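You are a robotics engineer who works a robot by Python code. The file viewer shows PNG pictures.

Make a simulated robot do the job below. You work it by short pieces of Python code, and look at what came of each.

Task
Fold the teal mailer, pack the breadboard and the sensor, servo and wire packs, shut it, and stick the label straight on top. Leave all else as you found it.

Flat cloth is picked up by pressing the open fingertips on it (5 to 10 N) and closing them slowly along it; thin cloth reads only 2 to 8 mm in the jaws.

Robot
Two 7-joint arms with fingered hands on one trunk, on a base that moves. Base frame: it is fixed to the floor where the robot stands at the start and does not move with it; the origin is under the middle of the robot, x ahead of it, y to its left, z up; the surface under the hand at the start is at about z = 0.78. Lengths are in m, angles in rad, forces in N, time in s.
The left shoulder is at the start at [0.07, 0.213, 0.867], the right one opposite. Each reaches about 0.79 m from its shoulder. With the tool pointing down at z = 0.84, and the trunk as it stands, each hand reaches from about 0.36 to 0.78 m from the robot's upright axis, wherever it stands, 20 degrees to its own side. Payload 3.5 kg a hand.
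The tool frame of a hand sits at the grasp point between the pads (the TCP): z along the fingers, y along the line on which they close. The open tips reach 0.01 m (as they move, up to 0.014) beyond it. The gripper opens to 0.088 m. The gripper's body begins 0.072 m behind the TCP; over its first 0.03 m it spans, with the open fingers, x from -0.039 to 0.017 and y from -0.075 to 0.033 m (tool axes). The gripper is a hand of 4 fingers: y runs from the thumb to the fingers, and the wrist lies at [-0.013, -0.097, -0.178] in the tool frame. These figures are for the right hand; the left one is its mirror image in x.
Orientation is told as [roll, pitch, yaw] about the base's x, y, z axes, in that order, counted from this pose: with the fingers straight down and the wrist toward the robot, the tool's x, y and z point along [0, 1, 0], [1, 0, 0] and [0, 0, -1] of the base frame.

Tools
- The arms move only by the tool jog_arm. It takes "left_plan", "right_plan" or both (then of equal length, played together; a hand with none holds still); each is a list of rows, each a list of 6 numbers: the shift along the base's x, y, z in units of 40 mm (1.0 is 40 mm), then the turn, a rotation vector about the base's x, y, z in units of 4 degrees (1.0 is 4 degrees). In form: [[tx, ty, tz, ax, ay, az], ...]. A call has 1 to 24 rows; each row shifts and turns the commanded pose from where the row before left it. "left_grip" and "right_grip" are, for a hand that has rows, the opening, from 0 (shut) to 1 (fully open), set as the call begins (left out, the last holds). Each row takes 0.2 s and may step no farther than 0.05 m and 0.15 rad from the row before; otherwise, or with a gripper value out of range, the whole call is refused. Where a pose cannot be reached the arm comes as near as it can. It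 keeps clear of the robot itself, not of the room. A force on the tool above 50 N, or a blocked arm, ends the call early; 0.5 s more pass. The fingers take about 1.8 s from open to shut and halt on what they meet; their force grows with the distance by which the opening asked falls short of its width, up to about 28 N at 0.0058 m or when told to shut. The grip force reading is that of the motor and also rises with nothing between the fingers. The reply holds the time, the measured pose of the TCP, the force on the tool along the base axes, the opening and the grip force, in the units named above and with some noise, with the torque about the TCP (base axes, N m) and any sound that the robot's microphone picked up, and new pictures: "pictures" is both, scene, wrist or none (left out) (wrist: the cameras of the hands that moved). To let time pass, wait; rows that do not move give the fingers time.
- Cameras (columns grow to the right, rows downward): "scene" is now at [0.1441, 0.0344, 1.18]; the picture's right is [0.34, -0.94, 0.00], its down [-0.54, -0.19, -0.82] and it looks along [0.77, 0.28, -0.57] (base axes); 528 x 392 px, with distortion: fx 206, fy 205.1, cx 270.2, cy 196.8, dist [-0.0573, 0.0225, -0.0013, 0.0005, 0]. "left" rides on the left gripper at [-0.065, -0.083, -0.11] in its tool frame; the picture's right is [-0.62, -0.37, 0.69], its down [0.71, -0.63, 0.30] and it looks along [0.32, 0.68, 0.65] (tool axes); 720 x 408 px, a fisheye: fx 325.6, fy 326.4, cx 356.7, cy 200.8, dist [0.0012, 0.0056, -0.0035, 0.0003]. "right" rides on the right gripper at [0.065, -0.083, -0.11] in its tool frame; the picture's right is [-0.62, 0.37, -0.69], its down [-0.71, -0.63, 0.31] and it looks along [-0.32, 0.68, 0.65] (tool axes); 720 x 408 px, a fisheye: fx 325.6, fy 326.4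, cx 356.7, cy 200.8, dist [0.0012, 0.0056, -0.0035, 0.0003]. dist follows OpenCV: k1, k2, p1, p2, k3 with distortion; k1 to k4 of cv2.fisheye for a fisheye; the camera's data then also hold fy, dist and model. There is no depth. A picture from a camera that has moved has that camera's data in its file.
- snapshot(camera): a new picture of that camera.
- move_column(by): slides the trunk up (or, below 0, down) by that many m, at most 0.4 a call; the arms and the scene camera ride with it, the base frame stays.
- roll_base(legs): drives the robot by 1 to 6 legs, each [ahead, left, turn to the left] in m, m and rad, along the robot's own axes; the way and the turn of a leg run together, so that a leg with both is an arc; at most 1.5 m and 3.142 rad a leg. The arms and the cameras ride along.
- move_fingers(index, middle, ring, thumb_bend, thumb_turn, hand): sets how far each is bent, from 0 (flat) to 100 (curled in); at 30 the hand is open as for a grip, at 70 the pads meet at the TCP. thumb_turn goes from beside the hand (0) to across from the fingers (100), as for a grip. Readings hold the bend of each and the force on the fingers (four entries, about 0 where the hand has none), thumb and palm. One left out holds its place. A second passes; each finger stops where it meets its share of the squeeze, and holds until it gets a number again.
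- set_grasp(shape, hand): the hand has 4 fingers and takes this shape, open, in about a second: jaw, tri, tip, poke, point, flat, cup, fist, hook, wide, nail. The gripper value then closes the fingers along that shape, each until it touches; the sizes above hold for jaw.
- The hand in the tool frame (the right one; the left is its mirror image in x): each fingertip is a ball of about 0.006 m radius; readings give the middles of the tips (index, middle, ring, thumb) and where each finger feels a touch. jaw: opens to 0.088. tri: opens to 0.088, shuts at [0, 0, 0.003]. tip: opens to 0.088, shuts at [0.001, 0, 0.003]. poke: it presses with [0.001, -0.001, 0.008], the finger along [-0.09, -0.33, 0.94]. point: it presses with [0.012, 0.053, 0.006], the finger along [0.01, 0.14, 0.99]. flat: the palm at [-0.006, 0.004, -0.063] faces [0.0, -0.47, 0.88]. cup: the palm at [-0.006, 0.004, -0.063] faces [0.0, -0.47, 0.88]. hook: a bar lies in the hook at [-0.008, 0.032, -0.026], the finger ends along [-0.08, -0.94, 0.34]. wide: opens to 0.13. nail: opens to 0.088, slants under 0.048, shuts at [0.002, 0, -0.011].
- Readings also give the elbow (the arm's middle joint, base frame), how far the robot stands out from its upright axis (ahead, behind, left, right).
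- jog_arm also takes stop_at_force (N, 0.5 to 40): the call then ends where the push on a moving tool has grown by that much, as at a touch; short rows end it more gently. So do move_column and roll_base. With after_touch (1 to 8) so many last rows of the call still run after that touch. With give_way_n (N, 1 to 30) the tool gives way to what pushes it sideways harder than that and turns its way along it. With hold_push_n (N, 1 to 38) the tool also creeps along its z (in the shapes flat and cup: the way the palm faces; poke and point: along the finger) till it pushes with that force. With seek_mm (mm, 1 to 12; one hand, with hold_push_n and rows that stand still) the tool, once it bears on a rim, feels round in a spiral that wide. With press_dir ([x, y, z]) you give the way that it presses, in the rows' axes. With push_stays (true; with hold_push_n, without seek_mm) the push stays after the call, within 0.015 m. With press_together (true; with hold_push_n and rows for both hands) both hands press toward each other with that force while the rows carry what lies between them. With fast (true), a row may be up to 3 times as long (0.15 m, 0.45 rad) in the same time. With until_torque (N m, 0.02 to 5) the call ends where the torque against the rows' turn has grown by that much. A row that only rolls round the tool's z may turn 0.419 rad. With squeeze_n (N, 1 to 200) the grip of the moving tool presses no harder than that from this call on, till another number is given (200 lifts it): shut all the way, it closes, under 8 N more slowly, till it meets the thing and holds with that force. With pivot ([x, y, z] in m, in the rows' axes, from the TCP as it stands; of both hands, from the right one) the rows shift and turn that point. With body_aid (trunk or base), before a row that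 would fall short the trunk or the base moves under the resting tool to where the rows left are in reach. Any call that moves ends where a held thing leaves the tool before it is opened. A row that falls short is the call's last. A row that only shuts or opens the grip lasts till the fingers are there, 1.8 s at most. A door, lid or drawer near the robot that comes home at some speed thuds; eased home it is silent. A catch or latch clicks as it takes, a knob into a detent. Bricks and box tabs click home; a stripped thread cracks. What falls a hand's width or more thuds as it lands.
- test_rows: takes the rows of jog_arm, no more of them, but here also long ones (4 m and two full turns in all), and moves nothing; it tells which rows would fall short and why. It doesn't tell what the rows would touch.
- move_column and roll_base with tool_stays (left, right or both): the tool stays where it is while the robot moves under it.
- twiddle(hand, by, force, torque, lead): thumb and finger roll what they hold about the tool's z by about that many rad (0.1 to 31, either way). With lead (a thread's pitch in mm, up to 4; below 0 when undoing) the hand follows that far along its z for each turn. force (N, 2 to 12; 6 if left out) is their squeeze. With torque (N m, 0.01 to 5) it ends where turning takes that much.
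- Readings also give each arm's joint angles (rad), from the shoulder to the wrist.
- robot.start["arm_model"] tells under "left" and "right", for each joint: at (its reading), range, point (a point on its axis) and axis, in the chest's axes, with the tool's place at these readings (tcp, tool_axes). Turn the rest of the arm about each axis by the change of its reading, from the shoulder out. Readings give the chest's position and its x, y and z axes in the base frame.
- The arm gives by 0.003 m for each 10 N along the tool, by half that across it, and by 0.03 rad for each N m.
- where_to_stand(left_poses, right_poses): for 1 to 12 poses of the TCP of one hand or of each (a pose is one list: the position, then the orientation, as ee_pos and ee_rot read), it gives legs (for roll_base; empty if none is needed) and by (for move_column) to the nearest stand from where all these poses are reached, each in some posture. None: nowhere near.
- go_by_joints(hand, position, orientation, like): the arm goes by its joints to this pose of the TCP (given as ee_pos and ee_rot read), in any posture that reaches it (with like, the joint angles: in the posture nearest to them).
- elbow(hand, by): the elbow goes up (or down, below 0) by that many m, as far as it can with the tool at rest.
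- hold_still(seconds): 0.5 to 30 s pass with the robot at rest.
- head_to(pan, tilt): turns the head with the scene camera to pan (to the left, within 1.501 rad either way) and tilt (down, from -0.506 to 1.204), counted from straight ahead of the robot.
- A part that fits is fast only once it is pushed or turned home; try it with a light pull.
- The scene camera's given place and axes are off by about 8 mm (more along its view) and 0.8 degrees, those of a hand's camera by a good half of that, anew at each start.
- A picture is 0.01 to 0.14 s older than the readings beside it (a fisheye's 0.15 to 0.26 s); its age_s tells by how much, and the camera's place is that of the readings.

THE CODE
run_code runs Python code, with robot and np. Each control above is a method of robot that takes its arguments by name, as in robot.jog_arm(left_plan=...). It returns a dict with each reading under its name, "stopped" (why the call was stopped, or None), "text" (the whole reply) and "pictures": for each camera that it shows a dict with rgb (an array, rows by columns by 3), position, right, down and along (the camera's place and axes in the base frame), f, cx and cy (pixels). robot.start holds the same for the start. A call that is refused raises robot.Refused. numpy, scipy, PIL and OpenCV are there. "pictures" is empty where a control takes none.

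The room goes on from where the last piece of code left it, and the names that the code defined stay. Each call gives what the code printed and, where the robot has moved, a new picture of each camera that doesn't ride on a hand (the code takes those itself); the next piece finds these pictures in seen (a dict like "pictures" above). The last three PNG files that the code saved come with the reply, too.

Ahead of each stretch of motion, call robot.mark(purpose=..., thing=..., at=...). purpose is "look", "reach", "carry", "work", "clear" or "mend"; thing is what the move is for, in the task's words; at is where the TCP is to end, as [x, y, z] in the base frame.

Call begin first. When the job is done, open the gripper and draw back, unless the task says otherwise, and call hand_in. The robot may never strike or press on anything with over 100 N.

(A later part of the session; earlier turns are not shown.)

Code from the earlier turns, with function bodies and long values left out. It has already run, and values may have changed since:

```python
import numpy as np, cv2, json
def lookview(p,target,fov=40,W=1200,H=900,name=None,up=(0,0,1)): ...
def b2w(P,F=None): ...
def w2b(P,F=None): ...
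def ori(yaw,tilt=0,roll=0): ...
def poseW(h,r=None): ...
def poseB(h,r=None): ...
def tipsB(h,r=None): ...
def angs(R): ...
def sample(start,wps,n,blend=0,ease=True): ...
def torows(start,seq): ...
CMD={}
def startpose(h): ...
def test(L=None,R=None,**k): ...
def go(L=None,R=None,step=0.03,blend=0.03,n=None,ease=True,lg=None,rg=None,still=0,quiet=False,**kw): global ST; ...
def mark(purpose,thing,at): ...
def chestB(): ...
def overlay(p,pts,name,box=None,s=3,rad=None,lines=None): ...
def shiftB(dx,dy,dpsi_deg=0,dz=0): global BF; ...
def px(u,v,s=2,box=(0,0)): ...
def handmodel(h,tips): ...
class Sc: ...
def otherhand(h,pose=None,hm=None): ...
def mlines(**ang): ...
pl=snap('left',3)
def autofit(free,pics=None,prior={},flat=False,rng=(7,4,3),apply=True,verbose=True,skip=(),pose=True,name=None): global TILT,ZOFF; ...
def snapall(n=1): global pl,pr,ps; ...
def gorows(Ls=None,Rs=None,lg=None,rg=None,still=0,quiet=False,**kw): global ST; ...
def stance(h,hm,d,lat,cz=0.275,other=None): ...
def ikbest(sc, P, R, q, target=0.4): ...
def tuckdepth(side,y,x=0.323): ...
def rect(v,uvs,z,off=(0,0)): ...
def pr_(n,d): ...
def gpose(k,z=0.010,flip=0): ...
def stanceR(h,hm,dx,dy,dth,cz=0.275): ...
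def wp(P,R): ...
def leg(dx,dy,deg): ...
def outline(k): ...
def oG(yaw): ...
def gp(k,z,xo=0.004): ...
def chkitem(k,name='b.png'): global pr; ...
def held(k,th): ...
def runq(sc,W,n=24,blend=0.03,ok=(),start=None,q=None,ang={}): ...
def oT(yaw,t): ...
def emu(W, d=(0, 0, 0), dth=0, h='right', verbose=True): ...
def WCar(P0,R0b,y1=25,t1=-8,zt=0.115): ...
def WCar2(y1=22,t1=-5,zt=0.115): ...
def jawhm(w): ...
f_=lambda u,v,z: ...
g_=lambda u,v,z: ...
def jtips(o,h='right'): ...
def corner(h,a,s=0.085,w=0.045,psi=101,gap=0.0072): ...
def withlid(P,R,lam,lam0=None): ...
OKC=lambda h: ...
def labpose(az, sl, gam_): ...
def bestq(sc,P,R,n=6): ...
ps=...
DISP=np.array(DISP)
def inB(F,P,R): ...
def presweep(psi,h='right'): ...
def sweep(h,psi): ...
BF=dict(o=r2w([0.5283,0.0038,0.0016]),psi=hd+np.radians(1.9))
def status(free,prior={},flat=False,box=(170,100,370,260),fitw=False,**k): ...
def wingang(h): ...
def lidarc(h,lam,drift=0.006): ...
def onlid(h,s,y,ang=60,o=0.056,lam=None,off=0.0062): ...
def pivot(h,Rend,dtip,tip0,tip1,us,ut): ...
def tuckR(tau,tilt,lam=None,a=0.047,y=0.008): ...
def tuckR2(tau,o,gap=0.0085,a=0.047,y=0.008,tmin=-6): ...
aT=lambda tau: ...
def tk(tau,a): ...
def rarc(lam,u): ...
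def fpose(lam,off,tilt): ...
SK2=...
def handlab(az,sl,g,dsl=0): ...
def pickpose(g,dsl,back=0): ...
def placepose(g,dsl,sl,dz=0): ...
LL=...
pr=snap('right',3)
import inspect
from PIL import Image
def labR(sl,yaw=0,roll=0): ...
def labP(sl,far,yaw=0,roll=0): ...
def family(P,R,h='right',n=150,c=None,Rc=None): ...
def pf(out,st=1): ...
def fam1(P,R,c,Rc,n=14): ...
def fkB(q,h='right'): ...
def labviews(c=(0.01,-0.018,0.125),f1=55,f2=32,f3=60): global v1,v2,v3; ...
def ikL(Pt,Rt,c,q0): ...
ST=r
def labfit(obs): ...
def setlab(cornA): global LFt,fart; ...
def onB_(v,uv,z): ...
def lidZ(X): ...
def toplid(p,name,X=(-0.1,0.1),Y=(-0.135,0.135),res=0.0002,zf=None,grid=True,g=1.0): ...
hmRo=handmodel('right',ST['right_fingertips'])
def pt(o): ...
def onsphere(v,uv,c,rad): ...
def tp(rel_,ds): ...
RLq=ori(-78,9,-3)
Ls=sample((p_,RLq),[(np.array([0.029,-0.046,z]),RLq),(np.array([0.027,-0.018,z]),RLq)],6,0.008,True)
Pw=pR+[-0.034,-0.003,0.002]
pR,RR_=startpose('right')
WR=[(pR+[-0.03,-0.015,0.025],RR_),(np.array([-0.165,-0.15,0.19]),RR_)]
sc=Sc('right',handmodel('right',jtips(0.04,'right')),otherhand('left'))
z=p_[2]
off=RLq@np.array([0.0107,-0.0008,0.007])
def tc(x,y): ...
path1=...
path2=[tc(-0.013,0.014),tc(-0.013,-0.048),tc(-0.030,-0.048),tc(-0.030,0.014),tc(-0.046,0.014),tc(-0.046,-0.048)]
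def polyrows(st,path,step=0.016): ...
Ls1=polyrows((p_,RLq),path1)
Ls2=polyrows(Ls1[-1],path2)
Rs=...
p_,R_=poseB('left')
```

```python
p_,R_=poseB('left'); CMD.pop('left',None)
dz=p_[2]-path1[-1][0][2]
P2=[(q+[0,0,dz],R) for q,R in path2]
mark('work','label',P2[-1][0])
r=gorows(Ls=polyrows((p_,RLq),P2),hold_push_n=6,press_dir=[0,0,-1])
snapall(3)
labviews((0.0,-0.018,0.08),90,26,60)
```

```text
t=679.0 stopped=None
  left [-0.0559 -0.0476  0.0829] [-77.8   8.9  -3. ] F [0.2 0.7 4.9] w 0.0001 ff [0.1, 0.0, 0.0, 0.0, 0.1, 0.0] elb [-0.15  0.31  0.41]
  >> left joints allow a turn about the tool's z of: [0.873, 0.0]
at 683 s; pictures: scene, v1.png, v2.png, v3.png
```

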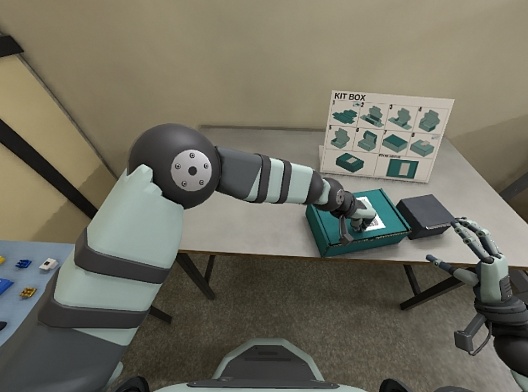

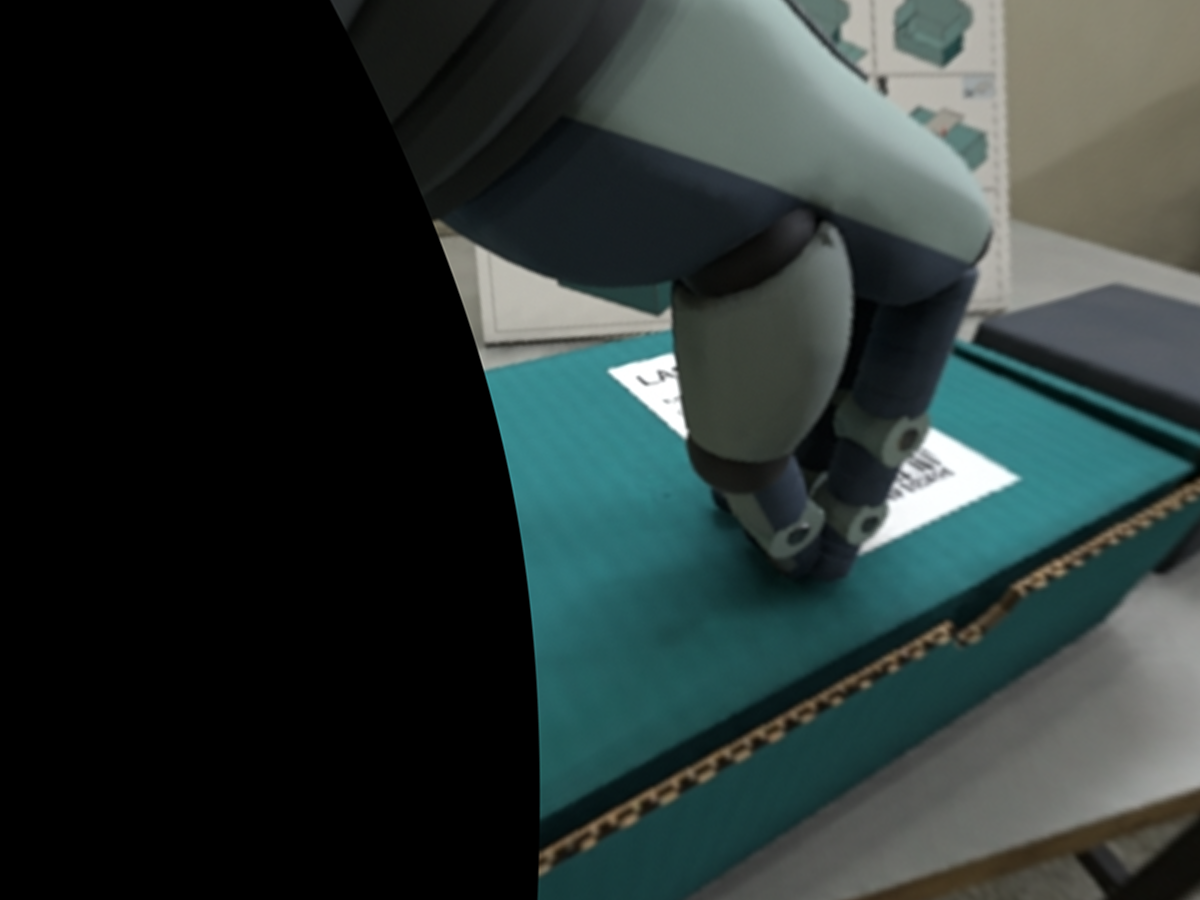

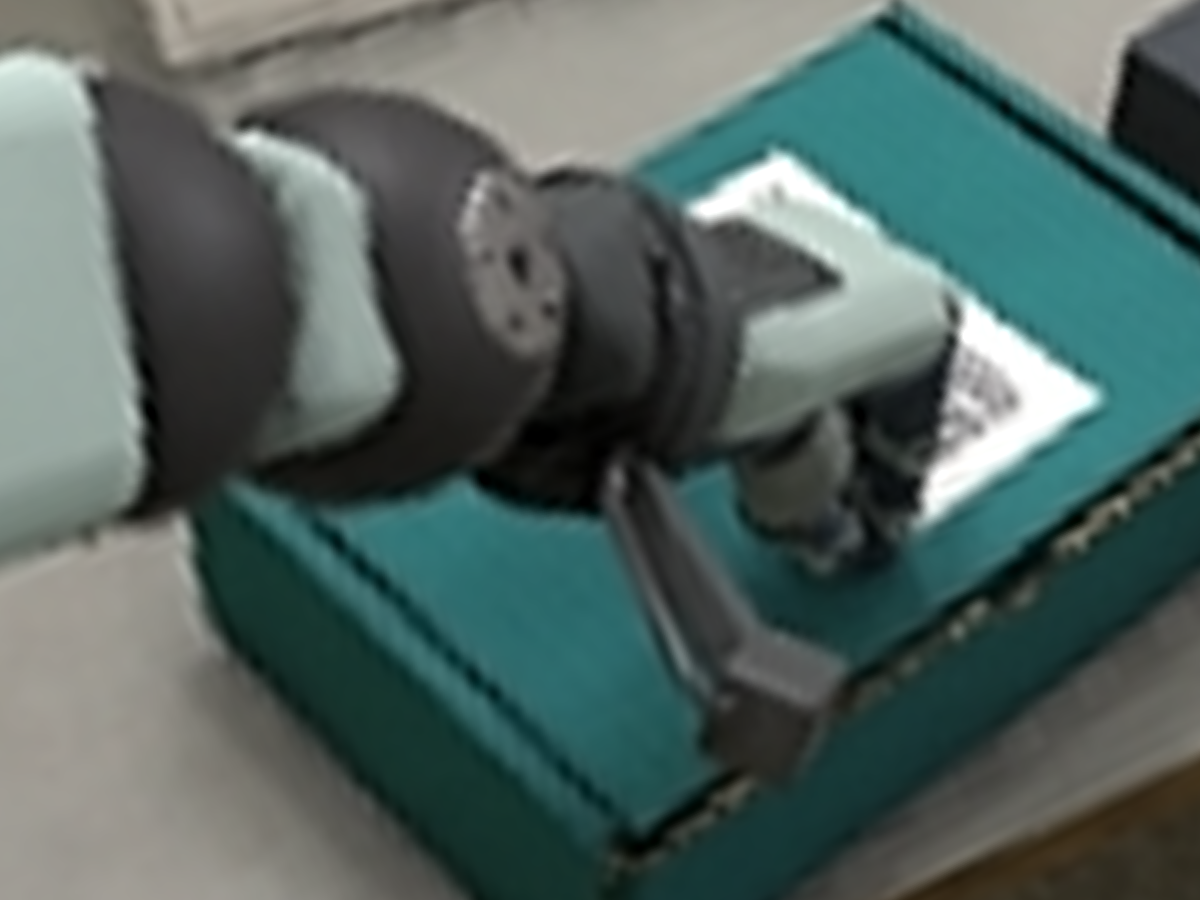

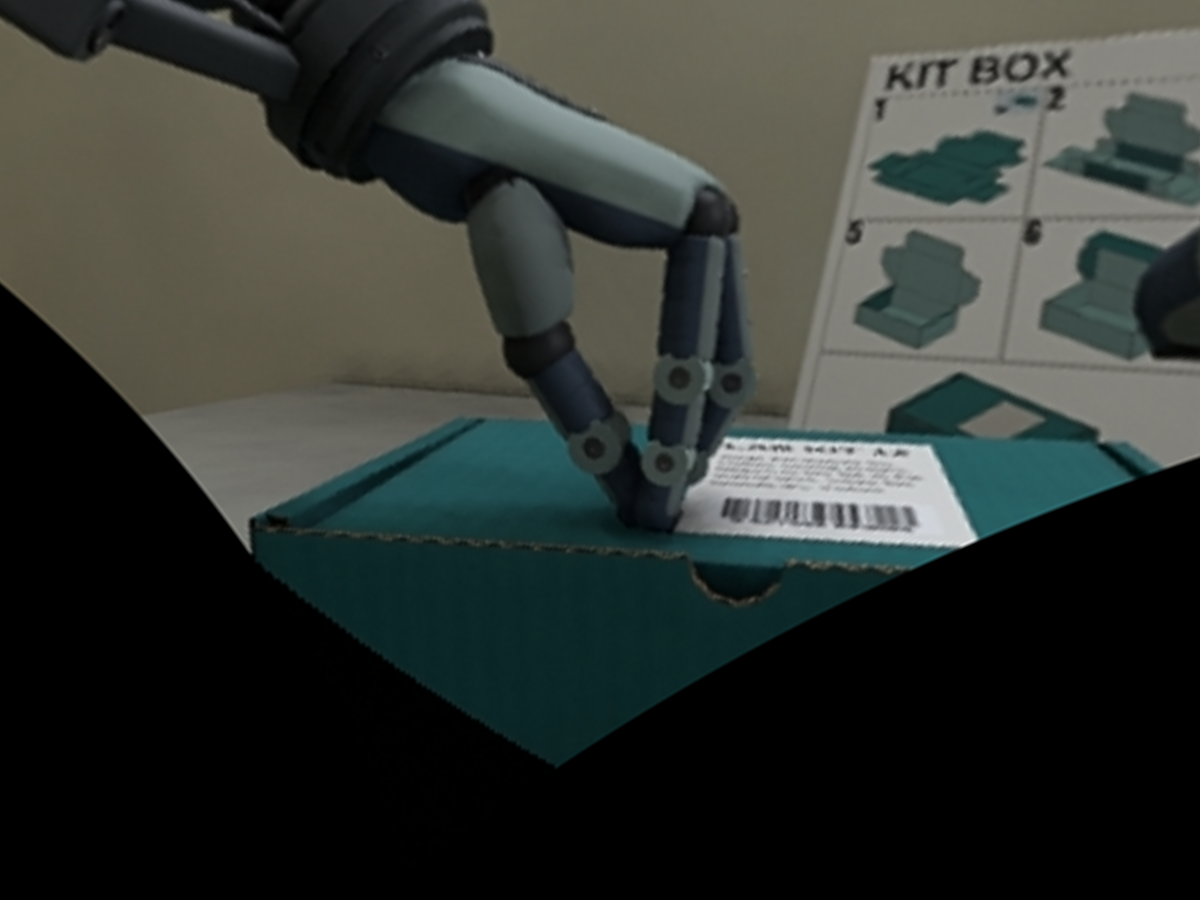

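```python
overlay(ps,[],'s.png',box=(280,170,470,280),s=7)
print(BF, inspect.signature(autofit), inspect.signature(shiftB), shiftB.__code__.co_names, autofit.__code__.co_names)
print(np.round(DISP,3) if not isinstance(DISP,dict) else DISP)
BF_old=copy.deepcopy(BF) if 'copy' in globals() else __import__('copy').deepcopy(BF)
```

```text
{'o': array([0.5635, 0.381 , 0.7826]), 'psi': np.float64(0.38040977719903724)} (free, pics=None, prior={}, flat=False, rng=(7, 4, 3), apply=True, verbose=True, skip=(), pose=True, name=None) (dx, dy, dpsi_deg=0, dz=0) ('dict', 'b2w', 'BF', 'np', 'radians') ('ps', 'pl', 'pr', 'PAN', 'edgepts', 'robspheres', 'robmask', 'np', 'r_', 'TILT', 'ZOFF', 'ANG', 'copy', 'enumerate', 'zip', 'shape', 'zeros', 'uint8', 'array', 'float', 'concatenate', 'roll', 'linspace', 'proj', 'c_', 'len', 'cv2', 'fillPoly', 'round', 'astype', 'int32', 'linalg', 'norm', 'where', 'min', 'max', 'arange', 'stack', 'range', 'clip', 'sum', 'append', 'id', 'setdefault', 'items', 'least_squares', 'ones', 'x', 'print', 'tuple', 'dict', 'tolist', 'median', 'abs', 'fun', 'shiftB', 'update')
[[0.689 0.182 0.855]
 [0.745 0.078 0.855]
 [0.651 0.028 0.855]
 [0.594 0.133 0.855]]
at 683 s; pictures: s.png
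```

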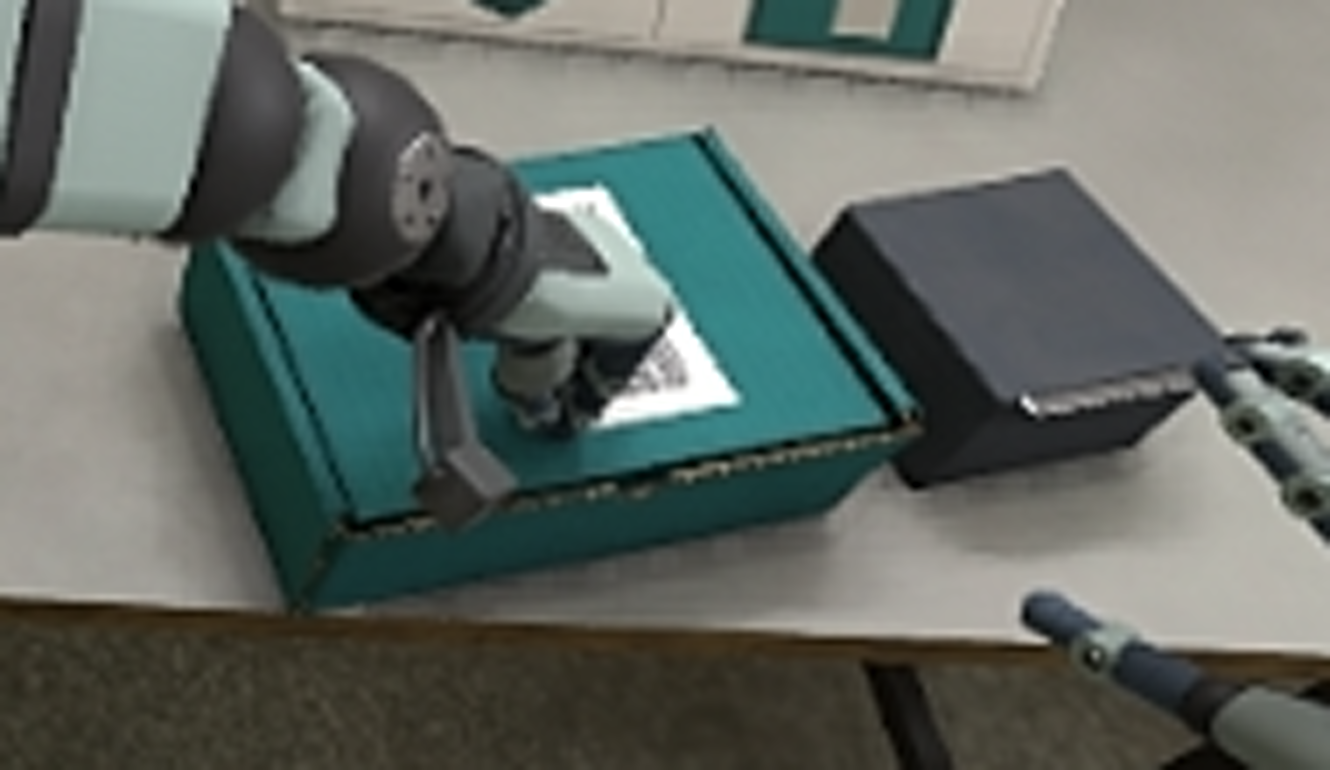

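```python
import copy
def spx(u,v): return px(u,v,7,(280,170,470,280))
Cs={'FLt':spx(340,528),'FRt':spx(920,428),'BRt':spx(710,127)}
Q={k:onB_(ps,v,0.079) for k,v in Cs.items()}; print(Q)
d=Q['FLt']-Q['FRt']; psi=np.degrees(np.arctan2(-d[0],d[1])); cen=(Q['FLt']+Q['BRt'])/2; print(psi,cen)
wl={h:poseW(h) for h in ('left','right')}
BF=shiftB(cen[0],cen[1],psi) or BF
print(BF)
autofit([],pics=[ps],skip=SK2,flat=True)
print(BF)
edge=[onB_(ps,spx(*u),0.0) for u in [(0,597),(290,608),(800,630),(1330,655)]]; print('table edge',np.round(edge,4))
print('disp',np.round(w2b(DISP),3))
overlay(ps,list(DISP),'s.png',box=(280,170,470,280),s=7,lines=LL(DISP)+mlines())
```

```text
{'FLt': array([-0.0941,  0.0455,  0.079 ]), 'FRt': array([-0.0765, -0.1945,  0.079 ]), 'BRt': array([ 0.0885, -0.1842,  0.079 ])}
4.208720162742737 [-0.0028 -0.0694  0.079 ]
{'o': array([0.5866, 0.3156, 0.7826]), 'psi': np.float64(0.4538658013339696)}
shift [-0.0009  0.0027] turn 0.68 roll 0.00 pitch 0.01 z -0.0000 {} n [136] med 0.16
{'o': array([0.5846, 0.3177, 0.7826]), 'psi': np.float64(0.4658136806983897)}
table edge [[-0.0479  0.2367  0.    ]
 [-0.0748  0.1208  0.    ]
 [-0.1248 -0.083   0.    ]
 [-0.1777 -0.294   0.    ]]
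disp [[ 0.033 -0.168  0.072]
 [ 0.036 -0.286  0.072]
 [-0.071 -0.288  0.072]
 [-0.074 -0.169  0.072]]
at 683 s; pictures: s.png
```

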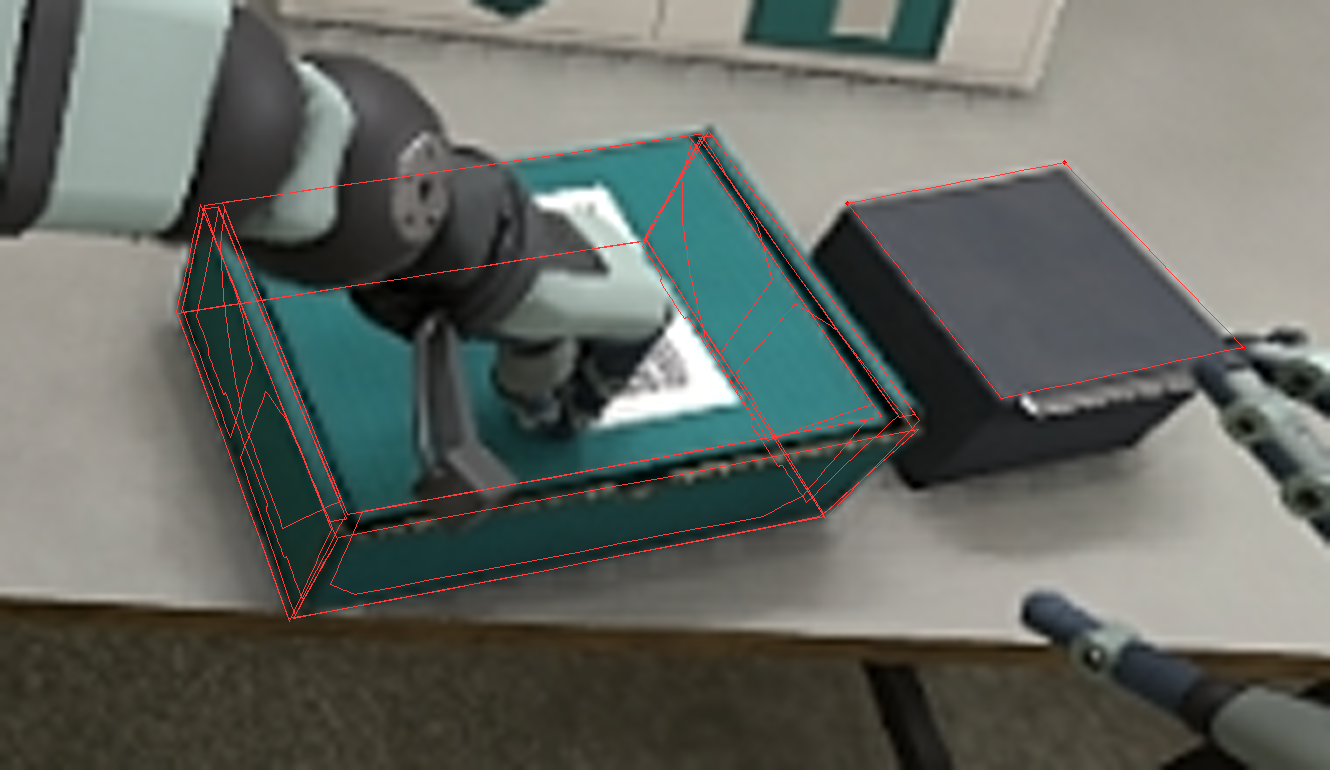

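```python
CMD.clear()
p_,R_=poseB('left'); print(p_,angs(R_),np.round(tipsB('left'),4))
tgt=p_+[0.036,0.022,0]
Ls=sample((p_,R_),[(tgt,R_)],6,0.0,True)
print(robot.test_rows(left_plan=torows((p_,R_),Ls))['text'].split('\n')[0])
mark('mend','teal mailer',tgt)
r=gorows(Ls=Ls,hold_push_n=5,press_dir=[0,0,-1])
snapall(3)
overlay(ps,list(DISP),'s.png',box=(280,170,470,280),s=7,lines=LL(DISP)+mlines())
```

```text
[-0.0502  0.0235  0.0829] [-82.7   8.9  -3. ] [[-0.0561  0.0192  0.0792]
 [-0.0407  0.0251  0.0819]
 [-0.0272  0.0257  0.0822]
 [-0.0507  0.0236  0.0815]]
every row is in reach
t=687.1 stopped=None
  left [-0.0153  0.044   0.0841] [-82.7   8.9  -3.2] F [-2.9 -1.1  5.1] w 0.0001 ff [0.0, 7.2, 0.1, 0.0, 0.0, 0.0] elb [-0.1   0.4   0.41]
  >> left_touch: [-, [0.0087, -0.0019, 0.005], -, -]
  >> left joints allow a turn about the tool's z of: [0.873, -0.349]
at 691 s; pictures: scene, s.png
```

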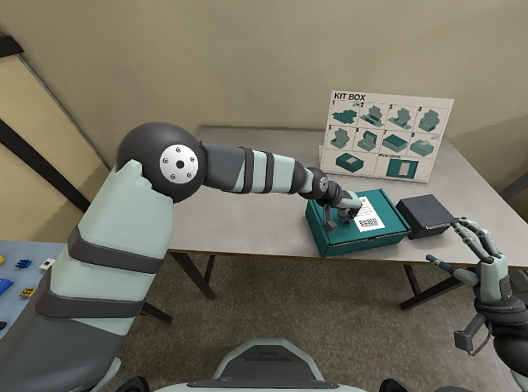

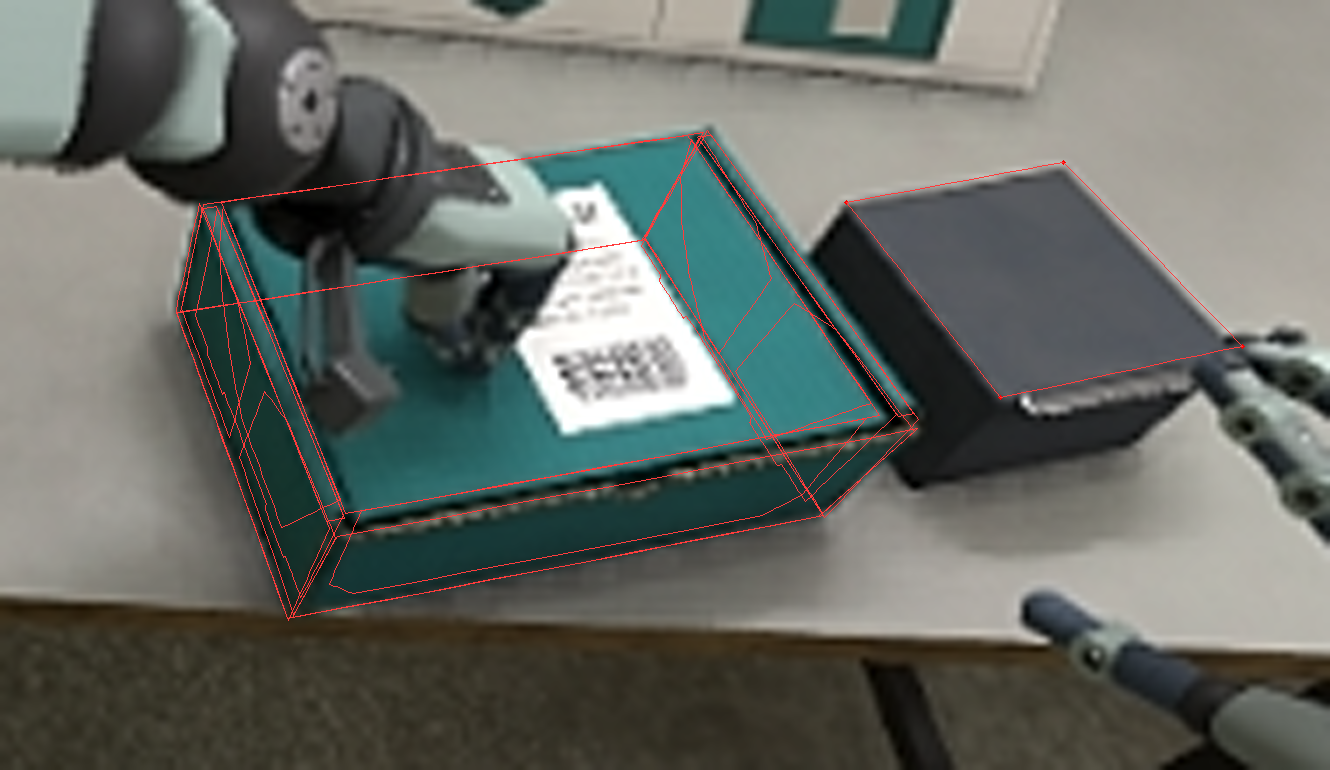

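```python
_=toplid(pl,'t1.png',X=(-0.1,0.1),Y=(-0.13,0.07),res=0.0002)
p_,R_=poseB('left'); cB,RcB=chestB(); qL=np.array(ST['left_joint angles'])
for yaw in (-85,-78,-70):
  for roll in (-3,2):
    Rt=ori(yaw,11,roll); T_=np.array(ST['left_fingertips'])@Rt.T
    print(yaw,roll,np.round(T_[:,2]*1000,1),[tuple(np.round(ikL(np.array([-0.044,y,0.085]),Rt,cB,qL)[1:],3)) for y in (-0.045,-0.015)],np.round(ikL(np.array([-0.125,0.06,0.065]),Rt,cB,qL)[1:],3))
```

```text
-85 -3 [-3.  -1.5 -0.7 -1.4] [(np.float64(0.003), np.float64(0.05)), (np.float64(0.0), np.float64(0.05))] [0.    0.109]
-85 2 [-3.5 -0.7  1.3 -1.3] [(np.float64(0.002), np.float64(0.05)), (np.float64(0.0), np.float64(0.05))] [0.    0.068]
-78 -3 [-3.  -1.5 -0.7 -1.4] [(np.float64(0.001), np.float64(0.05)), (np.float64(0.0), np.float64(0.05))] [0.    0.086]
-78 2 [-3.5 -0.7  1.3 -1.3] [(np.float64(0.003), np.float64(0.05)), (np.float64(0.0), np.float64(0.05))] [0.   0.05]
-70 -3 [-3.  -1.5 -0.7 -1.4] [(np.float64(0.002), np.float64(0.05)), (np.float64(0.0), np.float64(0.05))] [0.   0.05]
-70 2 [-3.5 -0.7  1.3 -1.3] [(np.float64(0.007), np.float64(0.05)), (np.float64(0.0), np.float64(0.05))] [0.   0.05]
at 691 s; pictures: t1.png
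```

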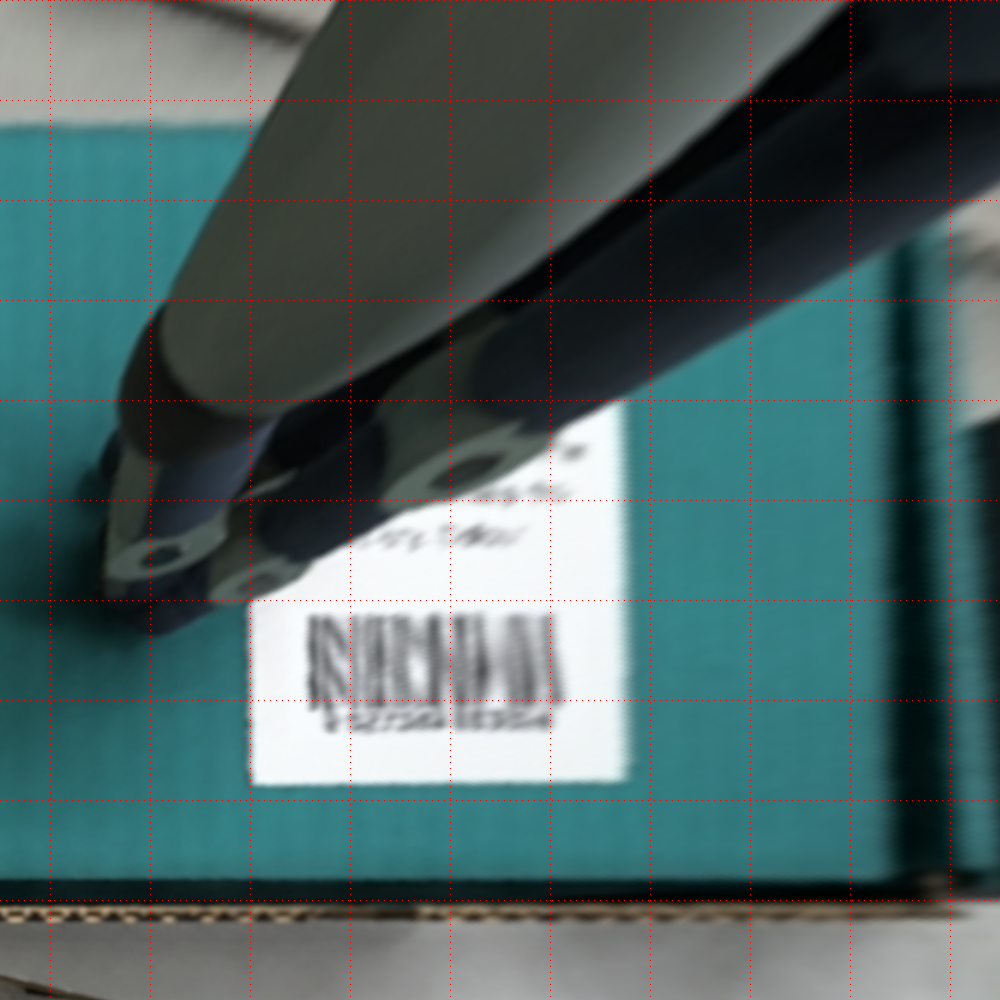

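```python
Rt=ori(-85,16,-2); T_=np.array(ST['left_fingertips'])@Rt.T; print(np.round(T_,4))
zc=0.0835
A1=np.array([-0.045,-0.043,zc]); A2=np.array([-0.045,-0.014,zc])
up=np.array([0,0,0.009])
seq1=sample((p_,R_),[(p_+[-0.002,-0.004,0.013],R_),(A1+[0.002,0.01,0.013],Rt),(A1+up*0.6,Rt)],8,0.01,True)
seqall=seq1+[(A1,Rt),(A1+up,Rt),(A2+up,Rt),(A2,Rt),(A2+up*2,Rt)]
Rp=ori(-88,14,-2)
PW=[(np.array([-0.075,0.015,0.108]),Rp),(np.array([-0.125,0.05,0.105]),Rp),(np.array([-0.128,0.055,0.068]),Rp)]
seqall+=sample(seqall[-1],PW,8,0.015,True)+[(np.array([-0.10,0.055,0.068]),Rp),(np.array([-0.078,0.055,0.068]),Rp)]
print(robot.test_rows(left_plan=torows((p_,R_),seqall))['text'].split('\n')[0])
hmL=handmodel('left',ST['left_fingertips'])
scl=Sc('left',hmL,otherhand('right')); runq(scl,PW,8,start=(A2+up*2,Rt))
for x in (-0.12,-0.115,-0.11):
    o=scl.ev(np.array([x,0.055,0.068]),Rp,qL,{}); print(x,scl.worst([d for d in o if isinstance(d,dict)][0],3))
```

```text
[[-0.0056 -0.0056 -0.0027]
 [ 0.0094  0.0007 -0.0013]
 [ 0.0231  0.0012 -0.0002]
 [ 0.0001  0.     -0.0014]]
every row is in reach
[(18.1, 'lid', 'idxtip'), (19.7, 'front', 'idxtip'), (17.3, 'front', 'ringtip'), (13.1, 'front', 'ringtip'), (11.3, 'front', 'ring')]
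jm 0.25 err 0.0 [ 1.76 -0.01  1.33  1.79  0.47  0.23 -1.16]
-0.12 [(3.8, 'front', 'ring'), (14.3, 'tuck', 'ring'), (14.8, 'lid', 'ring')]
-0.115 [(-0.4, 'front', 'ring'), (9.6, 'tuck', 'ringtip'), (10.2, 'lid', 'ring')]
-0.11 [(-5.3, 'front', 'ringtip'), (4.6, 'tuck', 'ringtip'), (5.3, 'lid', 'ringtip')]
at 694 s; pictures: scene
```

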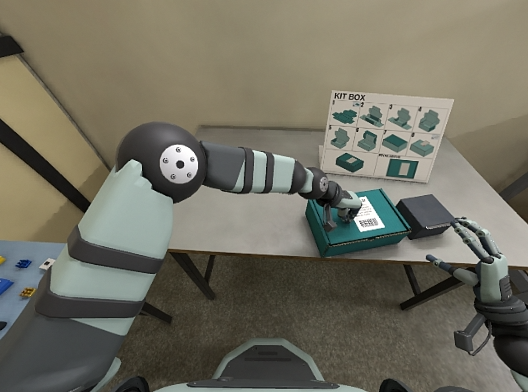

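```python
CMD.clear()
mark('work','label',A1)
r=gorows(Ls=seq1)
r=gorows(Ls=[(A1+[0,0,0.002],Rt),(A1,Rt),(A1,Rt),(A1,Rt),(A1,Rt),(A1,Rt)],hold_push_n=6,press_dir=[0,0,-1])
z1=poseB('left')[0][2]; A2[2]=z1
mark('work','label',A2)
r=gorows(Ls=[(A1+[0,0.003,0.008],Rt),(A2+[0,-0.003,0.008],Rt),(A2+[0,0,0.002],Rt)])
r=gorows(Ls=[(A2,Rt)]*5,hold_push_n=6,press_dir=[0,0,-1])
snapall(2)
overlay(ps,list(DISP),'s.png',box=(280,170,470,280),s=7,lines=LL(DISP)+mlines())
```

```text
t=695.9 stopped=None
  left [-0.0455 -0.0427  0.0859] [-84.8  15.7  -2.2] F [ 0.9 -0.  -0.1] w 0.0001 ff [0.0, 0.0, 0.0, 0.0, 0.0, 0.0] elb [-0.1   0.36  0.35]
  >> left joints allow a turn about the tool's z of: [0.175, 0.0]
t=697.8 stopped=None
  left [-0.0448 -0.043   0.0842] [-84.8  15.9  -2.2] F [-1.6  1.3  5. ] w 0.0001 ff [0.0, 0.0, 0.0, 0.1, 0.0, 0.0] elb [-0.11  0.36  0.35]
  >> left joints allow a turn about the tool's z of: [0.0, 0.0]
t=699.0 stopped=None
  left [-0.0444 -0.0139  0.0854] [-85.4  15.9  -1.7] F [0.6 1.2 2.5] w 0.0001 ff [0.1, 0.0, 0.1, 0.1, 0.0, 0.0] elb [-0.09  0.39  0.36]
  >> left joints allow a turn about the tool's z of: [0.698, -0.524]
t=700.5 stopped=None
  left [-0.0444 -0.0138  0.0852] [-85.5  16.   -1.5] F [0.  1.3 6.4] w 0.0001 ff [0.0, 0.1, 0.1, 0.1, 0.0, 0.1] elb [-0.09  0.39  0.36]
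  >> left joints allow a turn about the tool's z of: [0.698, -0.524]
at 703 s; pictures: scene, s.png
```

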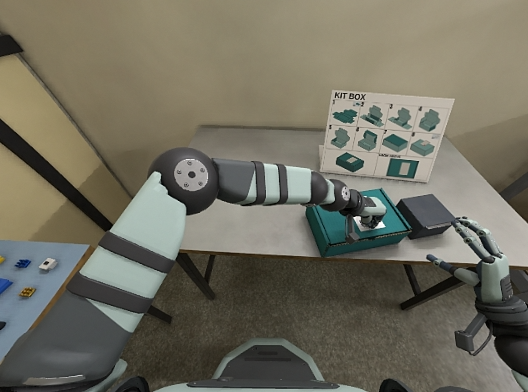

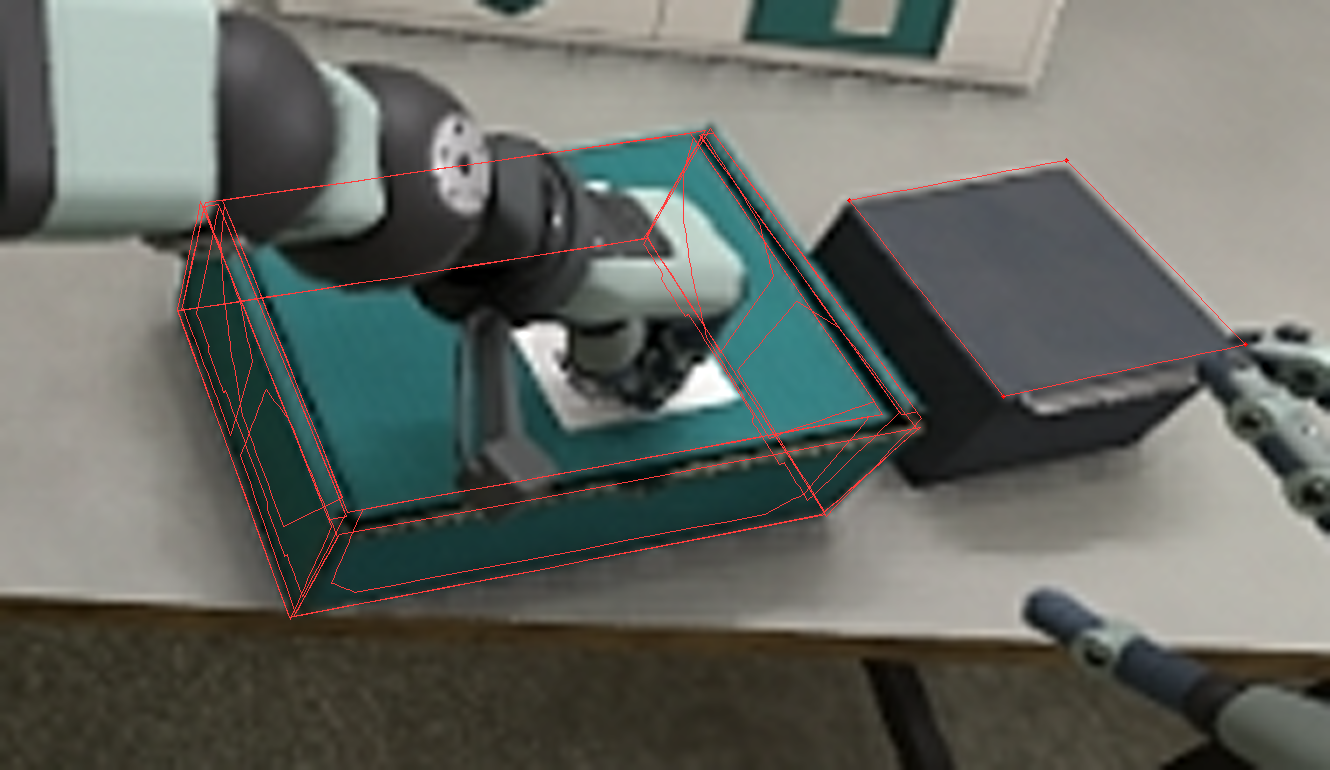

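```python
CMD.clear()
p_,R_=poseB('left')
PW=[(p_+[0,0,0.018],Rt),(np.array([-0.075,0.015,0.110]),Rp),(np.array([-0.128,0.046,0.106]),Rp),(np.array([-0.128,0.05,0.068]),Rp)]
mark('reach','teal mailer',PW[-1][0])
r=go(L=PW,n=10,blend=0.02)
tgt=np.array([-0.081,0.05,0.068])
mark('mend','teal mailer',tgt)
r=go(L=[(tgt,Rp)],n=7,ease=False,stop_at_force=6)
snapall(2)
overlay(ps,list(DISP),'s.png',box=(280,160,470,270),s=7,lines=LL(DISP)+mlines())
```

```text
t=706.2 stopped=None
  left [-0.1301  0.0495  0.0633] [-87.6  13.9  -2.5] F [-0.6  0.2 -0.6] w 0.0001 ff [0.0, 0.0, 0.1, 0.0, 0.0, 0.0] elb [-0.08  0.42  0.39]
  >> left joints allow a turn about the tool's z of: [1.222, -0.698]
t=708.9 stopped=None
  left [-0.0822  0.049   0.0633] [-87.6  14.   -2.5] F [-1.2  0.8  1. ] w 0.0001 ff [0.1, 0.0, 0.9, 0.1, 0.0, 0.0] elb [-0.07  0.43  0.38]
  >> left_touch: [-, -, [0.0304, 0.0139, -0.0107], -]
  >> left joints allow a turn about the tool's z of: [1.222, -0.873]
at 712 s; pictures: scene, s.png
```

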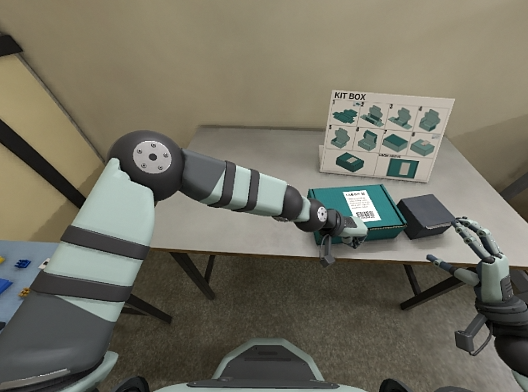

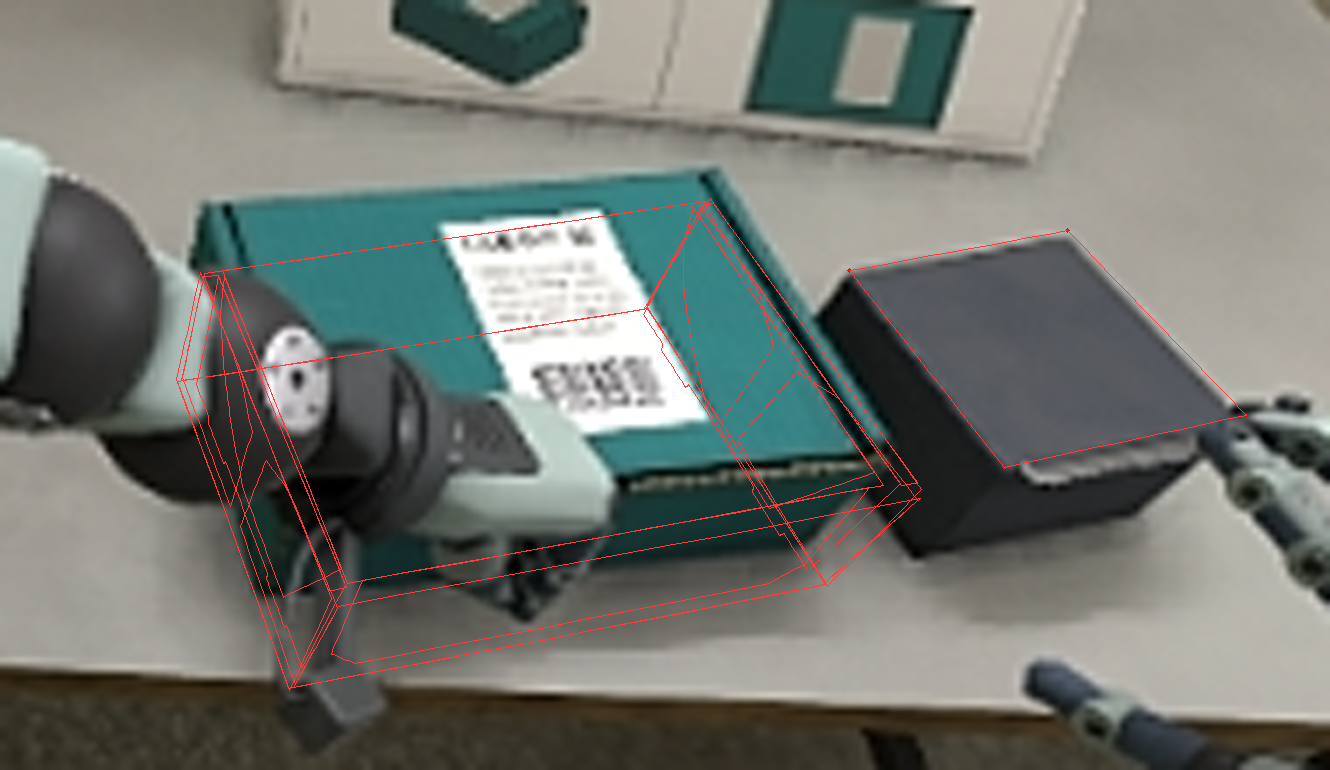

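```python
p_,R_=startpose('left')
WL=[(p_+[-0.028,0.008,0.016],Rp),(np.array([-0.125,0.12,0.15]),Rp),(np.array([-0.10,0.24,0.20]),ori(-75,20,-2))]
test(L=WL,n=10)
mark('clear','teal mailer',WL[-1][0])
r=go(L=WL,n=10,blend=0.03,lg=1.0,still=2)
snapall(4)
Image.fromarray(ps['rgb']).resize((1584,1176),Image.LANCZOS).save('s.png')
c=b2w(np.array([0.03,0.0,0.06]))
v1=lookview(pl,c,60,1200,900,'v1.png'); v3=lookview(pr,c,75,1200,900); Image.fromarray((255*(v3['rgb']/255.)**0.7).astype(np.uint8)).save('v3.png')
```

```text
10 rows: every row is in reach
left fingertips at the last pose, as now bent (base frame): [[0.386, 0.479, 0.975], [0.394, 0.492, 0.975], [0.405, 0.501, 0.977], [0.387, 0.486, 0.977]]
t=716.6 stopped=None
  left [-0.1026  0.2399  0.1953] [-74.7  19.9  -2.7] F [-0.3 -0.5  0.8] w 0.0812 ff [0.1, 0.0, 0.0, 0.1, 0.0, 0.0] elb [-0.13  0.65  0.47]
  >> left joints allow a turn about the tool's z of: [2.793, -4.189]
at 722 s; pictures: scene, s.png, v1.png, v3.png
```

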